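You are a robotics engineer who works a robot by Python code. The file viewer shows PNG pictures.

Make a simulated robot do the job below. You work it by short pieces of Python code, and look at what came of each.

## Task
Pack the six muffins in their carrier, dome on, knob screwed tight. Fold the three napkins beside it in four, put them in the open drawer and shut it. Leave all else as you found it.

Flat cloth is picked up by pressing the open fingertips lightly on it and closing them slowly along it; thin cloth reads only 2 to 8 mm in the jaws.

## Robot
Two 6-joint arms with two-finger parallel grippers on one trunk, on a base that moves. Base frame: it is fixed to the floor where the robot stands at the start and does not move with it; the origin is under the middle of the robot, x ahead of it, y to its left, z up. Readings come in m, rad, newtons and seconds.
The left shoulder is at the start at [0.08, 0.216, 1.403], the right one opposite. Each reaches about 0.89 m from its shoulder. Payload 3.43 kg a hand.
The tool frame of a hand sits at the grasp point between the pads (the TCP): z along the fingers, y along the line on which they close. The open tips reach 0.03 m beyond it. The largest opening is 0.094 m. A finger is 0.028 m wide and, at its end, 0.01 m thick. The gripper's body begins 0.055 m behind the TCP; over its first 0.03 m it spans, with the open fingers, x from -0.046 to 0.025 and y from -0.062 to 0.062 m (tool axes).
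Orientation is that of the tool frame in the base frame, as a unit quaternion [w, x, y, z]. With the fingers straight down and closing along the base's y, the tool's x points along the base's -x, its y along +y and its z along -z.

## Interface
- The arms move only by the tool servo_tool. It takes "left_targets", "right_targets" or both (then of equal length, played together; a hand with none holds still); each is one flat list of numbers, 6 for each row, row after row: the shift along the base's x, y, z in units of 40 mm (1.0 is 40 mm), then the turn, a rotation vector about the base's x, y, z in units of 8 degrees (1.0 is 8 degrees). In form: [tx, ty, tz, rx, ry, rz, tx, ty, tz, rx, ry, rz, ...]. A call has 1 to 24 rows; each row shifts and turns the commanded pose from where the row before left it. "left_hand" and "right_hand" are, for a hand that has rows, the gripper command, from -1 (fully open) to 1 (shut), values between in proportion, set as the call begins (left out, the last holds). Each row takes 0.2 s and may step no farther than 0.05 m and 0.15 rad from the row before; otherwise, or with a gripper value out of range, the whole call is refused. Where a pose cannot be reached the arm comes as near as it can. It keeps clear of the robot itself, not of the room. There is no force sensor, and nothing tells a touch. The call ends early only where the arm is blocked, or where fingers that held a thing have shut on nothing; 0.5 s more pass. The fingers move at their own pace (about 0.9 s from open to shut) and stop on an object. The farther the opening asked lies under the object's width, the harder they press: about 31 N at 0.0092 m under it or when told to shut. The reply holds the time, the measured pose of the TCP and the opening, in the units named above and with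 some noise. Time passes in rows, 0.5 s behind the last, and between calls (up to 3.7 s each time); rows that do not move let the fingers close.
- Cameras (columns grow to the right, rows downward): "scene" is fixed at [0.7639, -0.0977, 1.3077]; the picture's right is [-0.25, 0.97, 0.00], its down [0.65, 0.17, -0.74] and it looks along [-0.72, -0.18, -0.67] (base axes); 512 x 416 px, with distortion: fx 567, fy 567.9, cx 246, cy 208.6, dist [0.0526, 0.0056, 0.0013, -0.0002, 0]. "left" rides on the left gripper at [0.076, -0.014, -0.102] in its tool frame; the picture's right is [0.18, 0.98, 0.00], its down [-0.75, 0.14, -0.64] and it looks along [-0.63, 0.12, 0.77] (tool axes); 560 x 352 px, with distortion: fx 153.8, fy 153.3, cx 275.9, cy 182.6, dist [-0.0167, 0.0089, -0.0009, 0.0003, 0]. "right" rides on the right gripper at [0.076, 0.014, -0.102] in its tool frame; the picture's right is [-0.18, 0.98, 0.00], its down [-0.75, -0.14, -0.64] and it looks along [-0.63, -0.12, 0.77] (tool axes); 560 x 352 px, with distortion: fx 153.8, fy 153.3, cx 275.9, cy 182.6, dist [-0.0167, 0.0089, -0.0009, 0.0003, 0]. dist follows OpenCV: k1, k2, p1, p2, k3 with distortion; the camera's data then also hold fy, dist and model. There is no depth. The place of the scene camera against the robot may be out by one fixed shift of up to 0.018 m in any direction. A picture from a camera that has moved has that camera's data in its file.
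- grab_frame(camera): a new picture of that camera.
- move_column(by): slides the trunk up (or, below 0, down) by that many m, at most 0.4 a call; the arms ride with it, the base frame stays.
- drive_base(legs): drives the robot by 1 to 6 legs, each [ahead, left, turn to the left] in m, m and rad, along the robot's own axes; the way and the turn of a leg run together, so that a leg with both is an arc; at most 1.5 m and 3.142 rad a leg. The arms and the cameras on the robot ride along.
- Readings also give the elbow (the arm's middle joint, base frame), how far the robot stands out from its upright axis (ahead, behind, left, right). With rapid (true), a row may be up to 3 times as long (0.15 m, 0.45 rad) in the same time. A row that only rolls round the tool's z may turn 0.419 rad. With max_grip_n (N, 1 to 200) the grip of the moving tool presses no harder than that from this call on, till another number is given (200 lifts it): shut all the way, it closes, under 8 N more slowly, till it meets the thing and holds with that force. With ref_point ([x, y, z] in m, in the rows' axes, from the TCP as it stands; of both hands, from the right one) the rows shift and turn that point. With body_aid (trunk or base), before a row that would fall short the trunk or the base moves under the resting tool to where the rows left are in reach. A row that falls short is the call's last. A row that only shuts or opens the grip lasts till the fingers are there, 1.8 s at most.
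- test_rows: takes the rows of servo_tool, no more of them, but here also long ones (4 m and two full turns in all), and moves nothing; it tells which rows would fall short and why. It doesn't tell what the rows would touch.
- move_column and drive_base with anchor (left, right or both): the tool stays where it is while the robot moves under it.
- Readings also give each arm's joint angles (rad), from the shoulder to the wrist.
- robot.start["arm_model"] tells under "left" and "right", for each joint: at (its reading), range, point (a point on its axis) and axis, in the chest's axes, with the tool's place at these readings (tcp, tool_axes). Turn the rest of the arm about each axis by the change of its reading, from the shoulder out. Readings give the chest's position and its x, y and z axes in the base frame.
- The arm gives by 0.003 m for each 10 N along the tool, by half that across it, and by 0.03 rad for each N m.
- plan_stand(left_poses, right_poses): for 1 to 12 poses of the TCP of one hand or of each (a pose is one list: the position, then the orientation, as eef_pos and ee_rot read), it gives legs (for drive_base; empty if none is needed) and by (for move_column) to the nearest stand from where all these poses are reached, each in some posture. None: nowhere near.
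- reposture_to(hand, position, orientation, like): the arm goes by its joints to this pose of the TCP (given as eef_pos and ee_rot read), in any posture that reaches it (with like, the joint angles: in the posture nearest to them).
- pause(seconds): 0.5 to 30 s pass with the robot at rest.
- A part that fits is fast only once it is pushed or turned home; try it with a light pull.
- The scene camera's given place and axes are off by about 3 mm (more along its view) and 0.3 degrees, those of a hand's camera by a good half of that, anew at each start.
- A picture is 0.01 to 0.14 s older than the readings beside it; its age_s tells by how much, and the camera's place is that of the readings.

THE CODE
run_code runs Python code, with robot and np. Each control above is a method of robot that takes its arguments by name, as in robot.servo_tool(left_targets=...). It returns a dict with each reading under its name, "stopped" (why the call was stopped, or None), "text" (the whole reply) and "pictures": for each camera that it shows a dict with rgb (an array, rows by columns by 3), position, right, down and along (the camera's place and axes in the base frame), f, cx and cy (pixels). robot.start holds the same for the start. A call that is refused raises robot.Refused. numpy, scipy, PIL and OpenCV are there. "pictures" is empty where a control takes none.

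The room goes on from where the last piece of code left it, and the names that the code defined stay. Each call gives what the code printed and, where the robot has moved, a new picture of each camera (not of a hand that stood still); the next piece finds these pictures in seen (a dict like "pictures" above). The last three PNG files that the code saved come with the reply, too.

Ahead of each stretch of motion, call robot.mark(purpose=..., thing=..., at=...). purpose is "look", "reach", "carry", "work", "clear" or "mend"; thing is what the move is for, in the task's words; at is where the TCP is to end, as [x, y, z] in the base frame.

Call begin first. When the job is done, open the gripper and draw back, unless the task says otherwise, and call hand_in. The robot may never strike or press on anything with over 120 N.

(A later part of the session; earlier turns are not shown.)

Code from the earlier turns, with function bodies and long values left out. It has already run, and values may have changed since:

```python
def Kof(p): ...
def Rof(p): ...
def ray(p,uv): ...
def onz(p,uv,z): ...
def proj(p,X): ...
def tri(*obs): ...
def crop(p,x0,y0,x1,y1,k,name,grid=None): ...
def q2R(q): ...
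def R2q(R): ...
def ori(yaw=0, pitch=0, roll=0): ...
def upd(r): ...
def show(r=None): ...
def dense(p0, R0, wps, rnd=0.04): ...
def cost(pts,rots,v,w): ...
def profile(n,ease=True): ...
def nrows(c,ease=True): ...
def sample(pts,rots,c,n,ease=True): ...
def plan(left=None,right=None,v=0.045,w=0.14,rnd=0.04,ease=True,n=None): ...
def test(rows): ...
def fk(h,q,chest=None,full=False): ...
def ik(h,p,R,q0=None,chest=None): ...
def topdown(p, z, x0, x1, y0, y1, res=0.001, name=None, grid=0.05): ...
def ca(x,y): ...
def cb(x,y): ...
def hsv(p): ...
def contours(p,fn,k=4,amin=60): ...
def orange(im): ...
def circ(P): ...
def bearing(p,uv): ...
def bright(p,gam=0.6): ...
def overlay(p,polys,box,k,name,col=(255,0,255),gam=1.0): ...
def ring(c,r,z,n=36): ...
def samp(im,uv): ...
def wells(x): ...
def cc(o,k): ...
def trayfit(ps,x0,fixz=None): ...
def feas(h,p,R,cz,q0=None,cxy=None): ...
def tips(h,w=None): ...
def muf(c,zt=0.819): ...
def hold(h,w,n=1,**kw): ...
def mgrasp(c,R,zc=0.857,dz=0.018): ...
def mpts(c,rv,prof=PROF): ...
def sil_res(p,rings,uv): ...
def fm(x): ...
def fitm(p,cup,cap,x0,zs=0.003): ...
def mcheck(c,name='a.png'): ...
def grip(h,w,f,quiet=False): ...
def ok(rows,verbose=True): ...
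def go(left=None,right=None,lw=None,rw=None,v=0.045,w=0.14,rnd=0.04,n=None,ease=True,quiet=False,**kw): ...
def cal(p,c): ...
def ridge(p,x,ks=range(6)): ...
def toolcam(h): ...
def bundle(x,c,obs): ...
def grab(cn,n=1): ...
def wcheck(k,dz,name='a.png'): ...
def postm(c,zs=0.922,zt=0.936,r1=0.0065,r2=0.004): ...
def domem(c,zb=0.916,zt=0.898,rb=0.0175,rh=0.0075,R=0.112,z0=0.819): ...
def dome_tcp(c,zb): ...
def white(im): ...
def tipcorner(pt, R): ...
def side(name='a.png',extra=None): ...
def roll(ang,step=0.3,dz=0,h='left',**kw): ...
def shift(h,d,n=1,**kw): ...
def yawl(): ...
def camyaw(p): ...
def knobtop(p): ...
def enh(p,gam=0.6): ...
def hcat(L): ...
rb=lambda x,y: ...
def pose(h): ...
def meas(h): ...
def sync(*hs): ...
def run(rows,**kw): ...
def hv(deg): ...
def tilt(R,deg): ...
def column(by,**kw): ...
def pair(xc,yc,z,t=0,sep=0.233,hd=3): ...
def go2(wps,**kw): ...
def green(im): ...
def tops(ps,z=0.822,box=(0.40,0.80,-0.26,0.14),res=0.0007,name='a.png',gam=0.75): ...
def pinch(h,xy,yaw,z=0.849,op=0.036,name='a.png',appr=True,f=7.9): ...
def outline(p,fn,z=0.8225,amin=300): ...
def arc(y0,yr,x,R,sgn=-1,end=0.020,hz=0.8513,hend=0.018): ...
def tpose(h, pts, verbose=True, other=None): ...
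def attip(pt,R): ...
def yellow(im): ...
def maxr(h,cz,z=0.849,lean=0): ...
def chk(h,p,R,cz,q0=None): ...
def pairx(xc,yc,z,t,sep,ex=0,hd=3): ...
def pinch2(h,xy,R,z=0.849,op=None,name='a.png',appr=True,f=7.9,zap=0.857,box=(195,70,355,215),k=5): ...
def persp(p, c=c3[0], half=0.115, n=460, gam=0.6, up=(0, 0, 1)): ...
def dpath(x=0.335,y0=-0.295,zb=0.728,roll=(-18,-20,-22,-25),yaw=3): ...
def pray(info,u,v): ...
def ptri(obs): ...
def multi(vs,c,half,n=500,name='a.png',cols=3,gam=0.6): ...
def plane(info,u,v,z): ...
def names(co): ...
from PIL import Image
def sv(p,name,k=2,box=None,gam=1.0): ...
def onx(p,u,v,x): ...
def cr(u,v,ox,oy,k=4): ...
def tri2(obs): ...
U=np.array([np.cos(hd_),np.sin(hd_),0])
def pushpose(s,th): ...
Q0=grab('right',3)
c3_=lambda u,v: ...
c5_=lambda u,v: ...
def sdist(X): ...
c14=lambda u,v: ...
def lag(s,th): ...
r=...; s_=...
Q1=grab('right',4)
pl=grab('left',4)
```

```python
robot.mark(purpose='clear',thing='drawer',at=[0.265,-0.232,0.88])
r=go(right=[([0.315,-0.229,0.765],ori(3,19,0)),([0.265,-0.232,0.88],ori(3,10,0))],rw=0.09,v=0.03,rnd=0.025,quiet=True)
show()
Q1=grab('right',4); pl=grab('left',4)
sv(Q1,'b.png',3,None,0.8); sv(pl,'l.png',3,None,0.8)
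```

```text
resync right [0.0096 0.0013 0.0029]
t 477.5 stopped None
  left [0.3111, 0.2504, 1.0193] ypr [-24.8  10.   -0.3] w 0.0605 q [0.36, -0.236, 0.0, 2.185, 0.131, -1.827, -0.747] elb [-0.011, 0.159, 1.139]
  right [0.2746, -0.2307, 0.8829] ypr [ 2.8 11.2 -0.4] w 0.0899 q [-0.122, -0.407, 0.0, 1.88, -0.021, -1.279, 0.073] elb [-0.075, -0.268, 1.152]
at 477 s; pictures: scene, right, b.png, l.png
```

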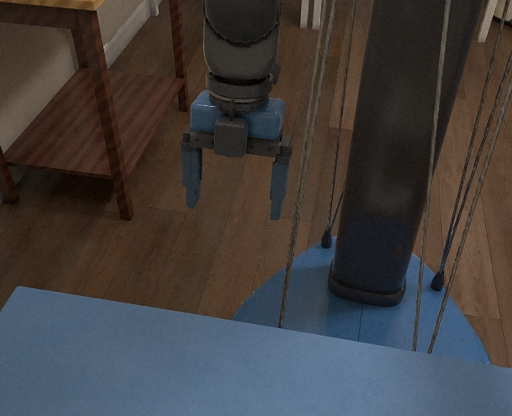

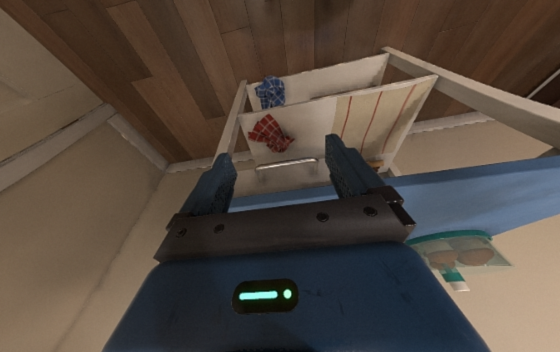

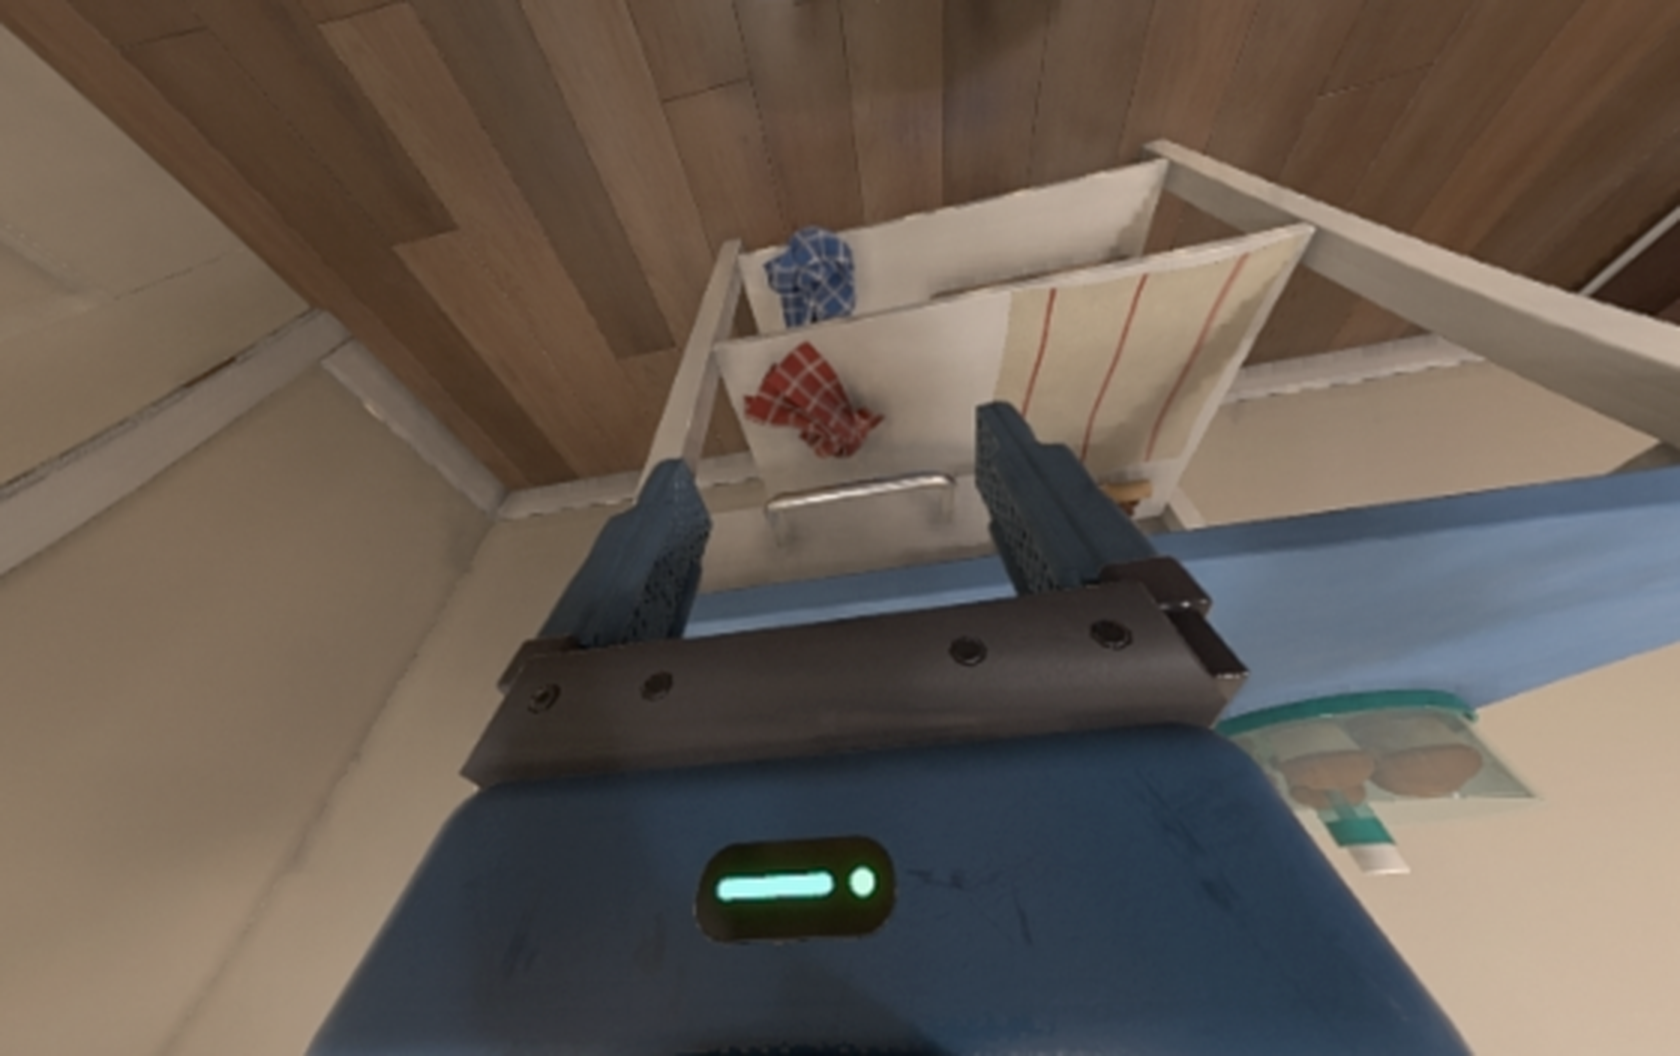

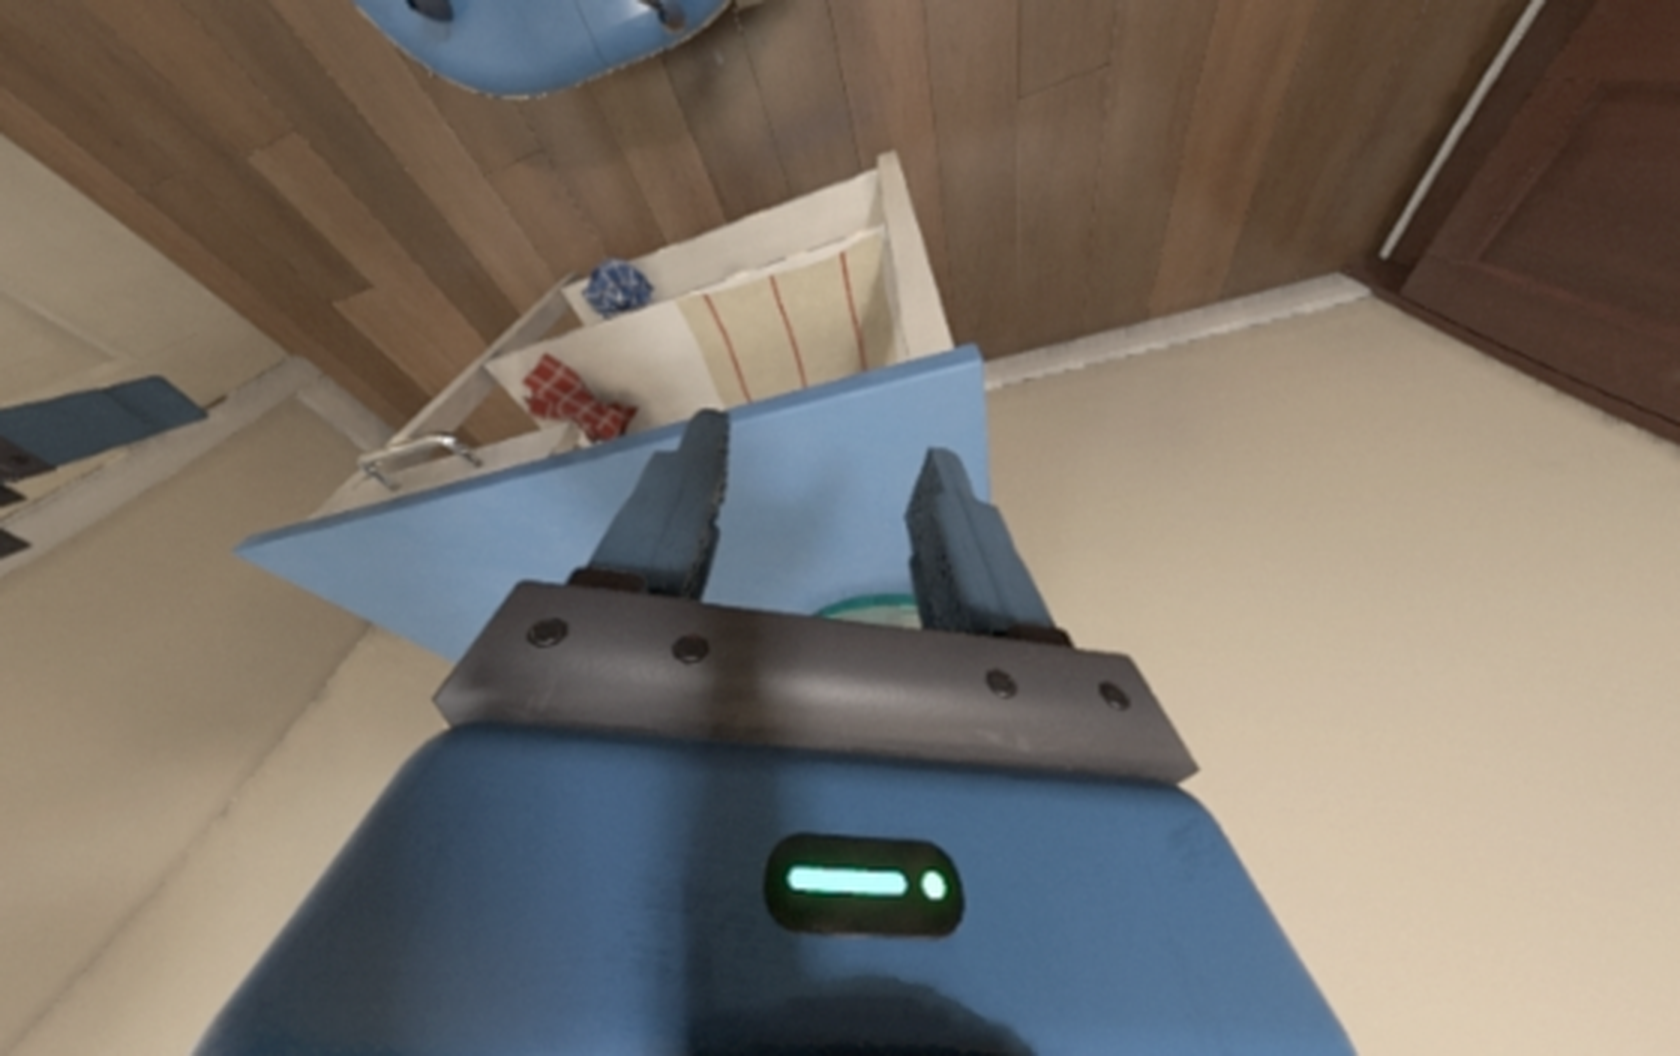

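```python
for nm_,X in (('+y',np.array([0.1804,-0.1783,0.752])+0.209*U),('-y',np.array([0.1861,-0.2911,0.749])+0.209*U)):
    print(nm_,'expected',np.round(np.ravel(proj(Q1,X))*3+1,0),np.round(np.ravel(proj(pl,X))*3+1,0))
print(tri2([(Q1,c3_(947,482)),(pl,c3_(447,438))]),tri2([(Q1,c3_(772,505)),(pl,c3_(364,463))]))
print('knob expected',np.round(np.ravel(proj(Q1,np.array([0.7585,0.2111,0.942])))*3+1,0))
im=persp if False else None
a=Q1['rgb'][215:305,395:525][::-1,::-1]
Image.fromarray(a).resize((1300,900),Image.LANCZOS).save('c.png')
sv(pl,'l.png',9,(90,110,225,195),0.8)
```

```text
+y expected [949. 480.] [441. 439.]
-y expected [778. 504.] [362. 462.]
(array([ 0.3928, -0.1673,  0.7476]), [0.0016, 0.0016]) (array([ 0.3983, -0.285 ,  0.7459]), [0.0002, 0.0002])
knob expected [1384.  866.]
at 477 s; pictures: c.png, l.png
```

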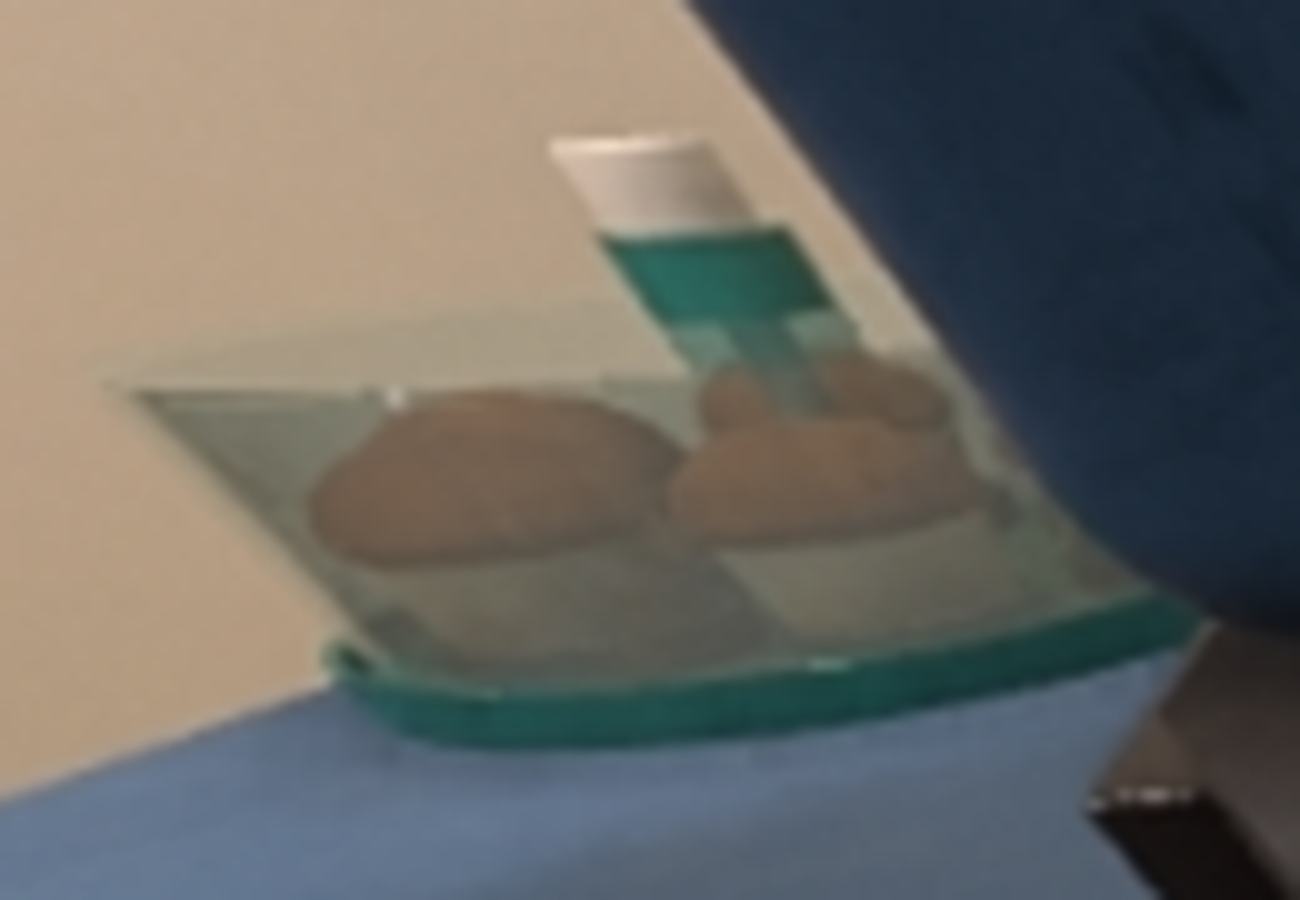

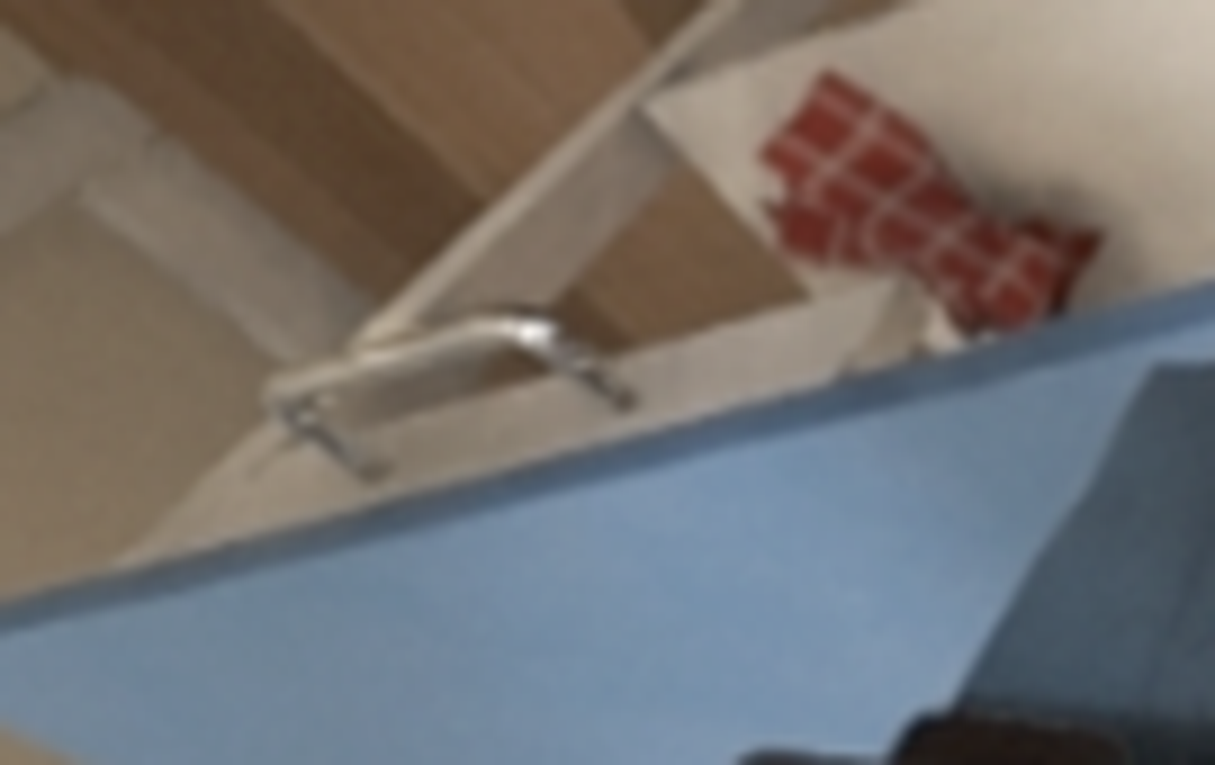

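Request:
hand_in()

```text
Handed in.
```

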